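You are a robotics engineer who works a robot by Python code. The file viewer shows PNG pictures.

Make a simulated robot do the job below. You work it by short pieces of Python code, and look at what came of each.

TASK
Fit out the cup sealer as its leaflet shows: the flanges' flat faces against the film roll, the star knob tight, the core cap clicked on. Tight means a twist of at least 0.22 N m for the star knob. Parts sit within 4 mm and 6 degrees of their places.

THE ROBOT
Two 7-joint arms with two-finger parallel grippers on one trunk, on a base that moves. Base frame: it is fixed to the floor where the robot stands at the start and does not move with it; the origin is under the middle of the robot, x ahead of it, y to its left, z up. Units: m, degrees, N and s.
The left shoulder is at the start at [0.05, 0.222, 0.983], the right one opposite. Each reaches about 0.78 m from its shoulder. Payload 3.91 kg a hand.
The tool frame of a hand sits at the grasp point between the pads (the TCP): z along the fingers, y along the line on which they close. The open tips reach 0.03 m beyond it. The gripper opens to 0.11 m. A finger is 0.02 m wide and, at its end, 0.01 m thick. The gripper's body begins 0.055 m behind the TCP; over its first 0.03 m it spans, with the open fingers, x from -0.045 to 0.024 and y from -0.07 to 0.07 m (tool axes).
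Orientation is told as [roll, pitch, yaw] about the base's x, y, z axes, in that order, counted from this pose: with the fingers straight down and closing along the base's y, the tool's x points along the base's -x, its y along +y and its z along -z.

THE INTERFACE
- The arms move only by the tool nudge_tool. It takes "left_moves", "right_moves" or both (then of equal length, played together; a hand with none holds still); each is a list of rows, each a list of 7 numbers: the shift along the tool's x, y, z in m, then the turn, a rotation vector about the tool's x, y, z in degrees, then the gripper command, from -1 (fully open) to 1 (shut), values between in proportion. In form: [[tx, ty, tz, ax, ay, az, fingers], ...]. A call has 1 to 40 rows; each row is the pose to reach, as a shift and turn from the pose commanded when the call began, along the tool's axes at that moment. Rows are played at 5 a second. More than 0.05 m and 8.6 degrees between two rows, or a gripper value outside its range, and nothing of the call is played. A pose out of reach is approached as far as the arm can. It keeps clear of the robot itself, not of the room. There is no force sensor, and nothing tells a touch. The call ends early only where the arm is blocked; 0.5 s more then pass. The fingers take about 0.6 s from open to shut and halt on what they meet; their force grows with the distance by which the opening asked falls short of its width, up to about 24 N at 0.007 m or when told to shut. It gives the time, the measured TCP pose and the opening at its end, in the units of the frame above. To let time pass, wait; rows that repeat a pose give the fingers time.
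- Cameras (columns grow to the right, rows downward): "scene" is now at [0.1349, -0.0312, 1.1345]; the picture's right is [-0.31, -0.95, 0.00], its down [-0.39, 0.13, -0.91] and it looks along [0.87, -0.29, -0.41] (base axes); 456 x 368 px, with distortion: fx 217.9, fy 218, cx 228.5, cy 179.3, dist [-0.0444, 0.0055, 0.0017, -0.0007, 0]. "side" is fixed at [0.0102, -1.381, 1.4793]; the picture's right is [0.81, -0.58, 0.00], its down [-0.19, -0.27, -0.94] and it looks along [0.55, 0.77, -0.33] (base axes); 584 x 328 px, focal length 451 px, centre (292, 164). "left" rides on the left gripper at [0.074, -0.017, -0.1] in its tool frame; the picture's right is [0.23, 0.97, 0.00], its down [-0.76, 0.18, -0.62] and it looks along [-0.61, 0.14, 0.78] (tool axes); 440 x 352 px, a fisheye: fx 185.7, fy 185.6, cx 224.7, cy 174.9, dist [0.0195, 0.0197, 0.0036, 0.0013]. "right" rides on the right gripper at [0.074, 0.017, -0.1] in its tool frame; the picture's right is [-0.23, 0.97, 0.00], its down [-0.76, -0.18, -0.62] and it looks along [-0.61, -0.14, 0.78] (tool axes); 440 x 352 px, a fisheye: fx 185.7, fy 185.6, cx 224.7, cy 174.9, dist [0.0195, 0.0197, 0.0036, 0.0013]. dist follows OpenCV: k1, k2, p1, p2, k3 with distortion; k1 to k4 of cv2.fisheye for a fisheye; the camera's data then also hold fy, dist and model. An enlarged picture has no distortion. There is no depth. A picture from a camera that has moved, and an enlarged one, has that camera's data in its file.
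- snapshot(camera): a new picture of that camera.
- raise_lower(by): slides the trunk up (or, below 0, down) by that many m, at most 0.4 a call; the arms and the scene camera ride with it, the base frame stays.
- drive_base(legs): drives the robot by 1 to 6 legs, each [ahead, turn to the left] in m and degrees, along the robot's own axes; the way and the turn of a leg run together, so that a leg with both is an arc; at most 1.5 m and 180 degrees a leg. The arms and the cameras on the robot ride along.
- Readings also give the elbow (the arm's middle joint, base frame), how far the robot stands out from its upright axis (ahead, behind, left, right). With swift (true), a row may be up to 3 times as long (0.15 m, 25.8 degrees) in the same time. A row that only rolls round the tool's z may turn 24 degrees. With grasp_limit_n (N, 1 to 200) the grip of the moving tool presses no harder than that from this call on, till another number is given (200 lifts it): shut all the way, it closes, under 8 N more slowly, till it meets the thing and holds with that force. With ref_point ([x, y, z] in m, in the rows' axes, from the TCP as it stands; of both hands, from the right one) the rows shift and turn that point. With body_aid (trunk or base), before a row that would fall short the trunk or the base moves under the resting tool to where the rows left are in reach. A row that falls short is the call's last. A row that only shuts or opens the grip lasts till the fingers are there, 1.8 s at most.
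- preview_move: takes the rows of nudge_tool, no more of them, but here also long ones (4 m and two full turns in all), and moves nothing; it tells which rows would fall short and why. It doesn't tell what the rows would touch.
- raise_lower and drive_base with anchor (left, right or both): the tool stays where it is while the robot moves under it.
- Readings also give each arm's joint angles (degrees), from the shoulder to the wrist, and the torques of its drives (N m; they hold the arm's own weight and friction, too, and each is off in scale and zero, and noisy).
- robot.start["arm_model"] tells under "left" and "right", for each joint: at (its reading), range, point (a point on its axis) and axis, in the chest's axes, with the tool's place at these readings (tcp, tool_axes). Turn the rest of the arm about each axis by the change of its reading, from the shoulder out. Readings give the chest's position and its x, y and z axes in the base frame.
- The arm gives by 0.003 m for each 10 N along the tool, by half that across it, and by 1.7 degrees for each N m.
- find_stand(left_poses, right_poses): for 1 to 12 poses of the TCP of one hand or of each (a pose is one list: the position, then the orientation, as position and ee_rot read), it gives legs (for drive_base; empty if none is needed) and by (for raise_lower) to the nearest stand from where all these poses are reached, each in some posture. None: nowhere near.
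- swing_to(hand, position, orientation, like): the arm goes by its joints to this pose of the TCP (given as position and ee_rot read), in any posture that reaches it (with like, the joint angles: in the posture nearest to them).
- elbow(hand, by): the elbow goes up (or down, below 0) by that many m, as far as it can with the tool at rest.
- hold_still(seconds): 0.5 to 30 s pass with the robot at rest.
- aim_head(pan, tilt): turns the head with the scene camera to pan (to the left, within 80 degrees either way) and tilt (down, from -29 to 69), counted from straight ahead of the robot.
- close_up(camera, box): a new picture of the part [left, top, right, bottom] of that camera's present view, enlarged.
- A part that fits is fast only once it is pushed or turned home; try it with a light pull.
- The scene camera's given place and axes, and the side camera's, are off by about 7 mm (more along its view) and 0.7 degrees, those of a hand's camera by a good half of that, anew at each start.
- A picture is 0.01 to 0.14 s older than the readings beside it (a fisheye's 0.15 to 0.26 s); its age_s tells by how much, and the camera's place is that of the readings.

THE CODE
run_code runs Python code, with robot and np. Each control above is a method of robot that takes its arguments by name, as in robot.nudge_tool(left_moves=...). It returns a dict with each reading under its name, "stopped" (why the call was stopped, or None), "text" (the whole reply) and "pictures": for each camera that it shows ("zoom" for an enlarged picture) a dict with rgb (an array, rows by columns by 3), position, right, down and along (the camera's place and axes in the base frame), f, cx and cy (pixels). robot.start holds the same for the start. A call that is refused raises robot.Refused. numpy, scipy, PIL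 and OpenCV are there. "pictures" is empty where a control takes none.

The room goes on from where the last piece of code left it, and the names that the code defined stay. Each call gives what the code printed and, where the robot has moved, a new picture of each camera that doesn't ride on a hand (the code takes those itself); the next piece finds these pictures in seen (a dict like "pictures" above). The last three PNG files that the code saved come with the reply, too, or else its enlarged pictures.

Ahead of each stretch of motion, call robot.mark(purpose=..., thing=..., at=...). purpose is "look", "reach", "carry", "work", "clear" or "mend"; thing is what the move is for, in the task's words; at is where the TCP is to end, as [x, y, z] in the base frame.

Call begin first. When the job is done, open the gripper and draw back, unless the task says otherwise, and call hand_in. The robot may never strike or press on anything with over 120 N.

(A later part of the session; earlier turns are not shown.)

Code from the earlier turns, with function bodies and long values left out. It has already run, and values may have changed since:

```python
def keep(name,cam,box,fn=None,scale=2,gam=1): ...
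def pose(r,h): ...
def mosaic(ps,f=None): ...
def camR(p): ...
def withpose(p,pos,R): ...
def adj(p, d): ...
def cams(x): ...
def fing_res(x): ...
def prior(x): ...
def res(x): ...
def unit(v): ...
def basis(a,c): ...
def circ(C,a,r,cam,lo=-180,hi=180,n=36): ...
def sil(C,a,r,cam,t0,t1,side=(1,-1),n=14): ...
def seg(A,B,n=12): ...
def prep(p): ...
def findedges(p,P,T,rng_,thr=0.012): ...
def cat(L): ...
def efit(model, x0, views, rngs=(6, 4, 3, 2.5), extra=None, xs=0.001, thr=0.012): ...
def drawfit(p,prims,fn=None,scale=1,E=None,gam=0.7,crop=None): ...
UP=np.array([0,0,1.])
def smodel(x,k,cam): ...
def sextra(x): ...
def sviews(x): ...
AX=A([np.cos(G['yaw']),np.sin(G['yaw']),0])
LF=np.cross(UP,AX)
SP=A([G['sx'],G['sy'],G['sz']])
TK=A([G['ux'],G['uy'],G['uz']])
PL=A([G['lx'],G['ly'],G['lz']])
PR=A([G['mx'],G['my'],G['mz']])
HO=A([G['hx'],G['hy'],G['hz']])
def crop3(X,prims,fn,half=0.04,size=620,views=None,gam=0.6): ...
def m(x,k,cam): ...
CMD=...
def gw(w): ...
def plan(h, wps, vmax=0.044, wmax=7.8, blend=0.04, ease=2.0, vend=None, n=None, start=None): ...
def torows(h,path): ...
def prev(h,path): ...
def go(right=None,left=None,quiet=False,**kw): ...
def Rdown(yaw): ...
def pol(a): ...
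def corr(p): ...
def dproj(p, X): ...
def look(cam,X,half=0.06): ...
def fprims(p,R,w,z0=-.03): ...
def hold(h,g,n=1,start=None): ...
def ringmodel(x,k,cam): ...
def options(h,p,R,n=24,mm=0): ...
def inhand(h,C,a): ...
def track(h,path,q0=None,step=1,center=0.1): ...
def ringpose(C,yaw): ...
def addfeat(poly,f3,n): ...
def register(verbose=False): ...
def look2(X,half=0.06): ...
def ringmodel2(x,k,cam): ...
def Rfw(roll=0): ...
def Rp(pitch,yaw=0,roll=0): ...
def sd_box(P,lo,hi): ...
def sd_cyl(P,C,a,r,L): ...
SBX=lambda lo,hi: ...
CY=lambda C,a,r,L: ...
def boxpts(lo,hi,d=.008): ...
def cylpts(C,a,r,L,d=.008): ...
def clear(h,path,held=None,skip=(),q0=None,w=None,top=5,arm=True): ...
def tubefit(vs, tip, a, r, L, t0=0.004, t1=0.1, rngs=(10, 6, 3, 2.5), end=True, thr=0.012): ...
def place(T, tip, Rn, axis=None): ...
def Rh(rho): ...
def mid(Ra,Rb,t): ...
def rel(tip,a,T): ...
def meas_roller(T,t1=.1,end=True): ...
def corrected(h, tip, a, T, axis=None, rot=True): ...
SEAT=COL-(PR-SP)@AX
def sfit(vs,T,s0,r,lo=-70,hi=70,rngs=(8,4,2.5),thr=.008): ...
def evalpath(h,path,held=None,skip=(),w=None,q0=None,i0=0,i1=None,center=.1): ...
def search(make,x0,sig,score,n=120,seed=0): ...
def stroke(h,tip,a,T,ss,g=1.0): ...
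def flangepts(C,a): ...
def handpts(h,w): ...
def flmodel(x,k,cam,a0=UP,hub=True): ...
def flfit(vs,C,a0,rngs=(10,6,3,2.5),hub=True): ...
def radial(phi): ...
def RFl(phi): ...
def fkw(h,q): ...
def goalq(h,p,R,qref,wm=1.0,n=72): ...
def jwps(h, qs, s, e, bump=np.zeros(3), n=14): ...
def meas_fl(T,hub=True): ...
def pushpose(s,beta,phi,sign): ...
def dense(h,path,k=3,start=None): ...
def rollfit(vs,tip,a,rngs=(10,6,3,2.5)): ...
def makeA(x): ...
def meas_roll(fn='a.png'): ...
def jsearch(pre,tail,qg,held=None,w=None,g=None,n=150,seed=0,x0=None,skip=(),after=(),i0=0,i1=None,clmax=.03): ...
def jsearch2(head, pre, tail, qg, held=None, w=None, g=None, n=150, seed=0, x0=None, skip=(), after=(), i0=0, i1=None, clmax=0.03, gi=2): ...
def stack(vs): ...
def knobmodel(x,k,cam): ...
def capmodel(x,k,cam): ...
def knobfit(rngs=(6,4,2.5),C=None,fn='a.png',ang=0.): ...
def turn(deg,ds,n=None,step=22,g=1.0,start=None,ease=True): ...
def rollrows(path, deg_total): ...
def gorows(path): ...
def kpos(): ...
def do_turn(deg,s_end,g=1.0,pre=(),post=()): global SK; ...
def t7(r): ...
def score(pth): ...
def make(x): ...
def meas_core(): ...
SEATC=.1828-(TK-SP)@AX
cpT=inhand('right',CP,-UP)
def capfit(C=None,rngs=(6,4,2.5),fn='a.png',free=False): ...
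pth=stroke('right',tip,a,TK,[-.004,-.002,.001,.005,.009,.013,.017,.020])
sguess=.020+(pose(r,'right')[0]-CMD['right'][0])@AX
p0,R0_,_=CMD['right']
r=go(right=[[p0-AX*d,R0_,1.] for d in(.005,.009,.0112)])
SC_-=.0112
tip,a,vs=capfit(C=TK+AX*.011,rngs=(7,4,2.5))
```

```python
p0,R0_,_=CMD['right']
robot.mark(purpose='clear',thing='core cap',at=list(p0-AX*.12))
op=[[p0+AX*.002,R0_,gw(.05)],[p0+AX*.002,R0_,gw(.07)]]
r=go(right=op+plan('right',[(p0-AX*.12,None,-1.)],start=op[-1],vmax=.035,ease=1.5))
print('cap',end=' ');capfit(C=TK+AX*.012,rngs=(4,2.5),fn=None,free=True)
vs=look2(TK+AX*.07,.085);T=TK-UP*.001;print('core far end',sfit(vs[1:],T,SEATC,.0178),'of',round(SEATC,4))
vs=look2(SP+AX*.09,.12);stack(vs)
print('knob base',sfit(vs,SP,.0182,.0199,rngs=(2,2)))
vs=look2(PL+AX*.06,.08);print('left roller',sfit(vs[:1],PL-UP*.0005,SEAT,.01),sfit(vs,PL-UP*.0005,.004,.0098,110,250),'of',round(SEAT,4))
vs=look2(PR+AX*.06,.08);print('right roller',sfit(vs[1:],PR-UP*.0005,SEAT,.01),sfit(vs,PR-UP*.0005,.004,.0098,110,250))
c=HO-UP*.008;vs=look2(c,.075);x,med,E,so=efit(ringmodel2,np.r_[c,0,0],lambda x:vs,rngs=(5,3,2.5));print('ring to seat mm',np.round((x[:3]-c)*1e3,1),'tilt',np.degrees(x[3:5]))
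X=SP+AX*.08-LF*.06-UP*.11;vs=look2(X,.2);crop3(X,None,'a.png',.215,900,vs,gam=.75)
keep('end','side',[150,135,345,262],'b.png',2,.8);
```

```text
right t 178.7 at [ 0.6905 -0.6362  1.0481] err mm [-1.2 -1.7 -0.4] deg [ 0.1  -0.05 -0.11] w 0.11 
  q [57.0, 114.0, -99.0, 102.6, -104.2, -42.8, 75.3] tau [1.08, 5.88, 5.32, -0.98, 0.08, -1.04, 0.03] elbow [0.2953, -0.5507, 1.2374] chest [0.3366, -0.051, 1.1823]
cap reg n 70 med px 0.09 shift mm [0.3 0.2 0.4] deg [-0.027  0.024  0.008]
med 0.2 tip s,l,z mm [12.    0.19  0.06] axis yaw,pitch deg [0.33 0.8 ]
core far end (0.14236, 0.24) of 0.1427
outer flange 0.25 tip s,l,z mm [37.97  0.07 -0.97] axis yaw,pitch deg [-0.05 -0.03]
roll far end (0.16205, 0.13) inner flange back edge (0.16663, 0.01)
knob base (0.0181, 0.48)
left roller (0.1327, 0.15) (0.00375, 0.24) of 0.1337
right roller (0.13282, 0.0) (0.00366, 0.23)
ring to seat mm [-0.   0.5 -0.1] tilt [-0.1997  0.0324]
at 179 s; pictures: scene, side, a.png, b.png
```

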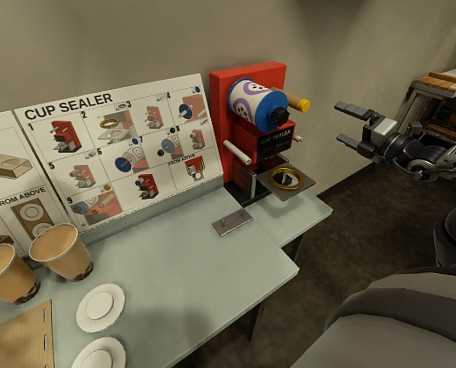

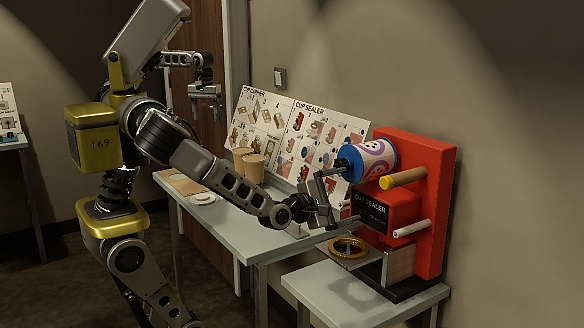

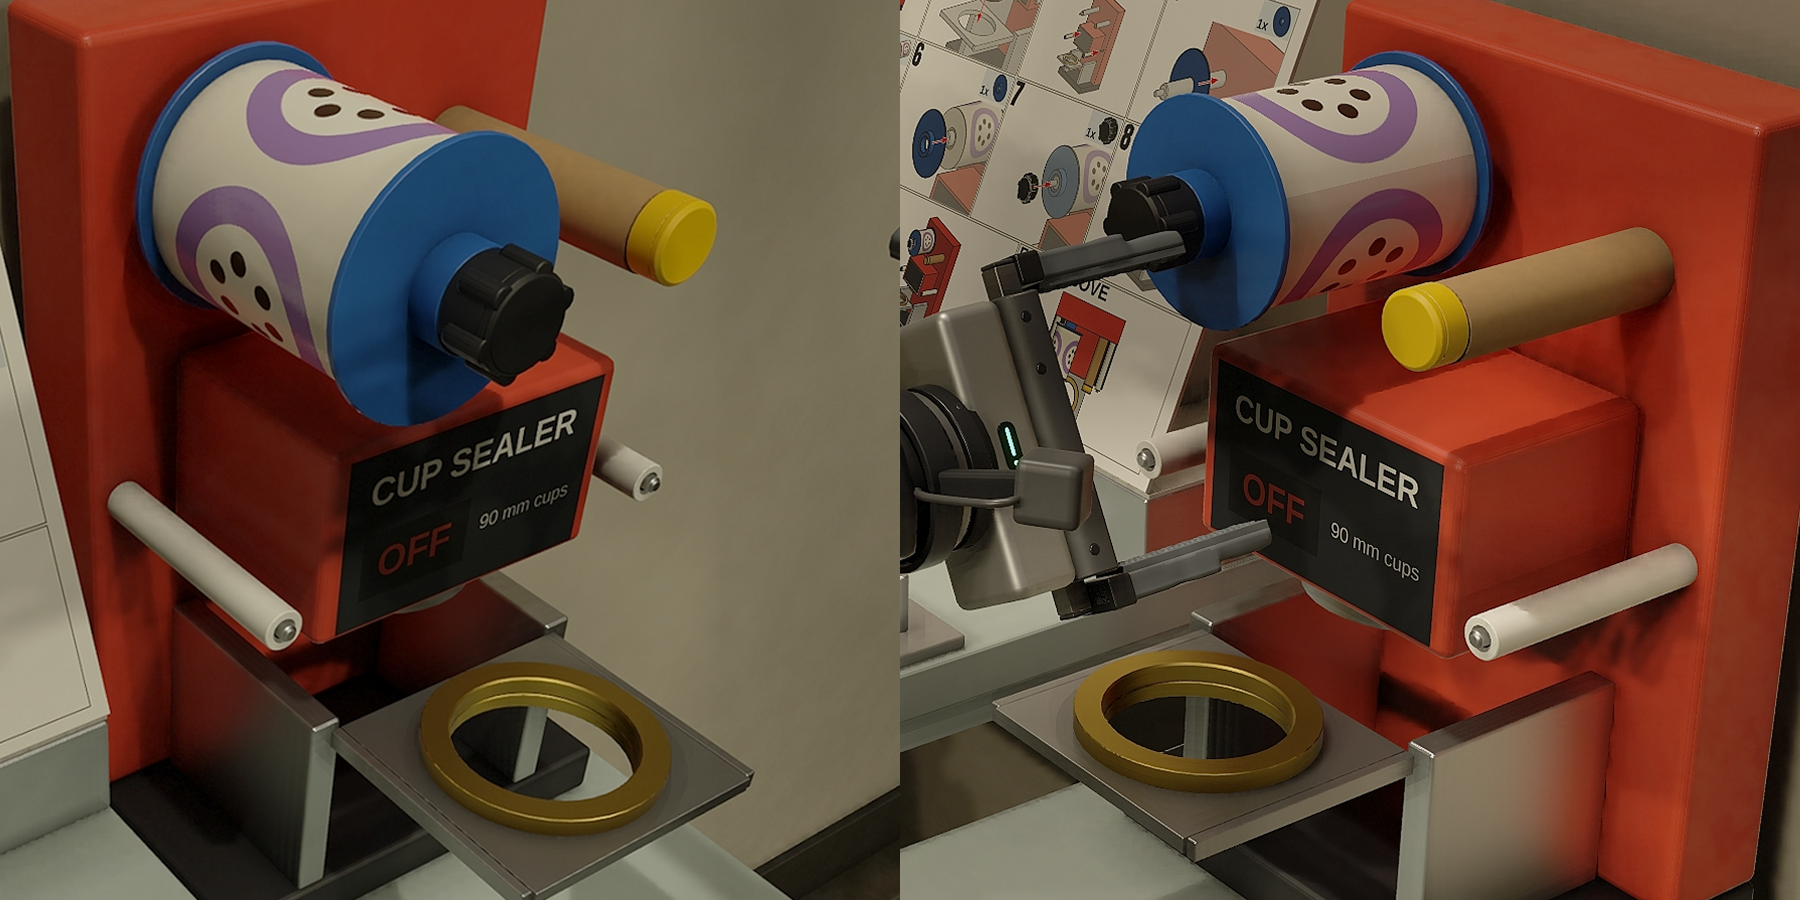

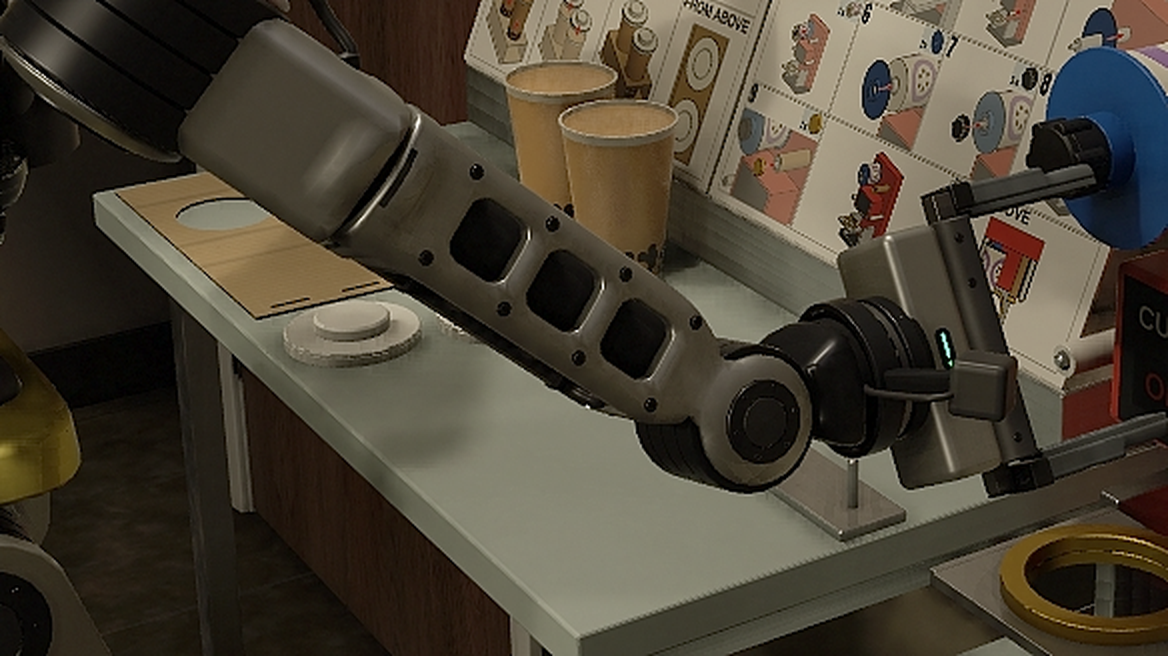

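Request:
hand_in()

```text
Handed in.
```

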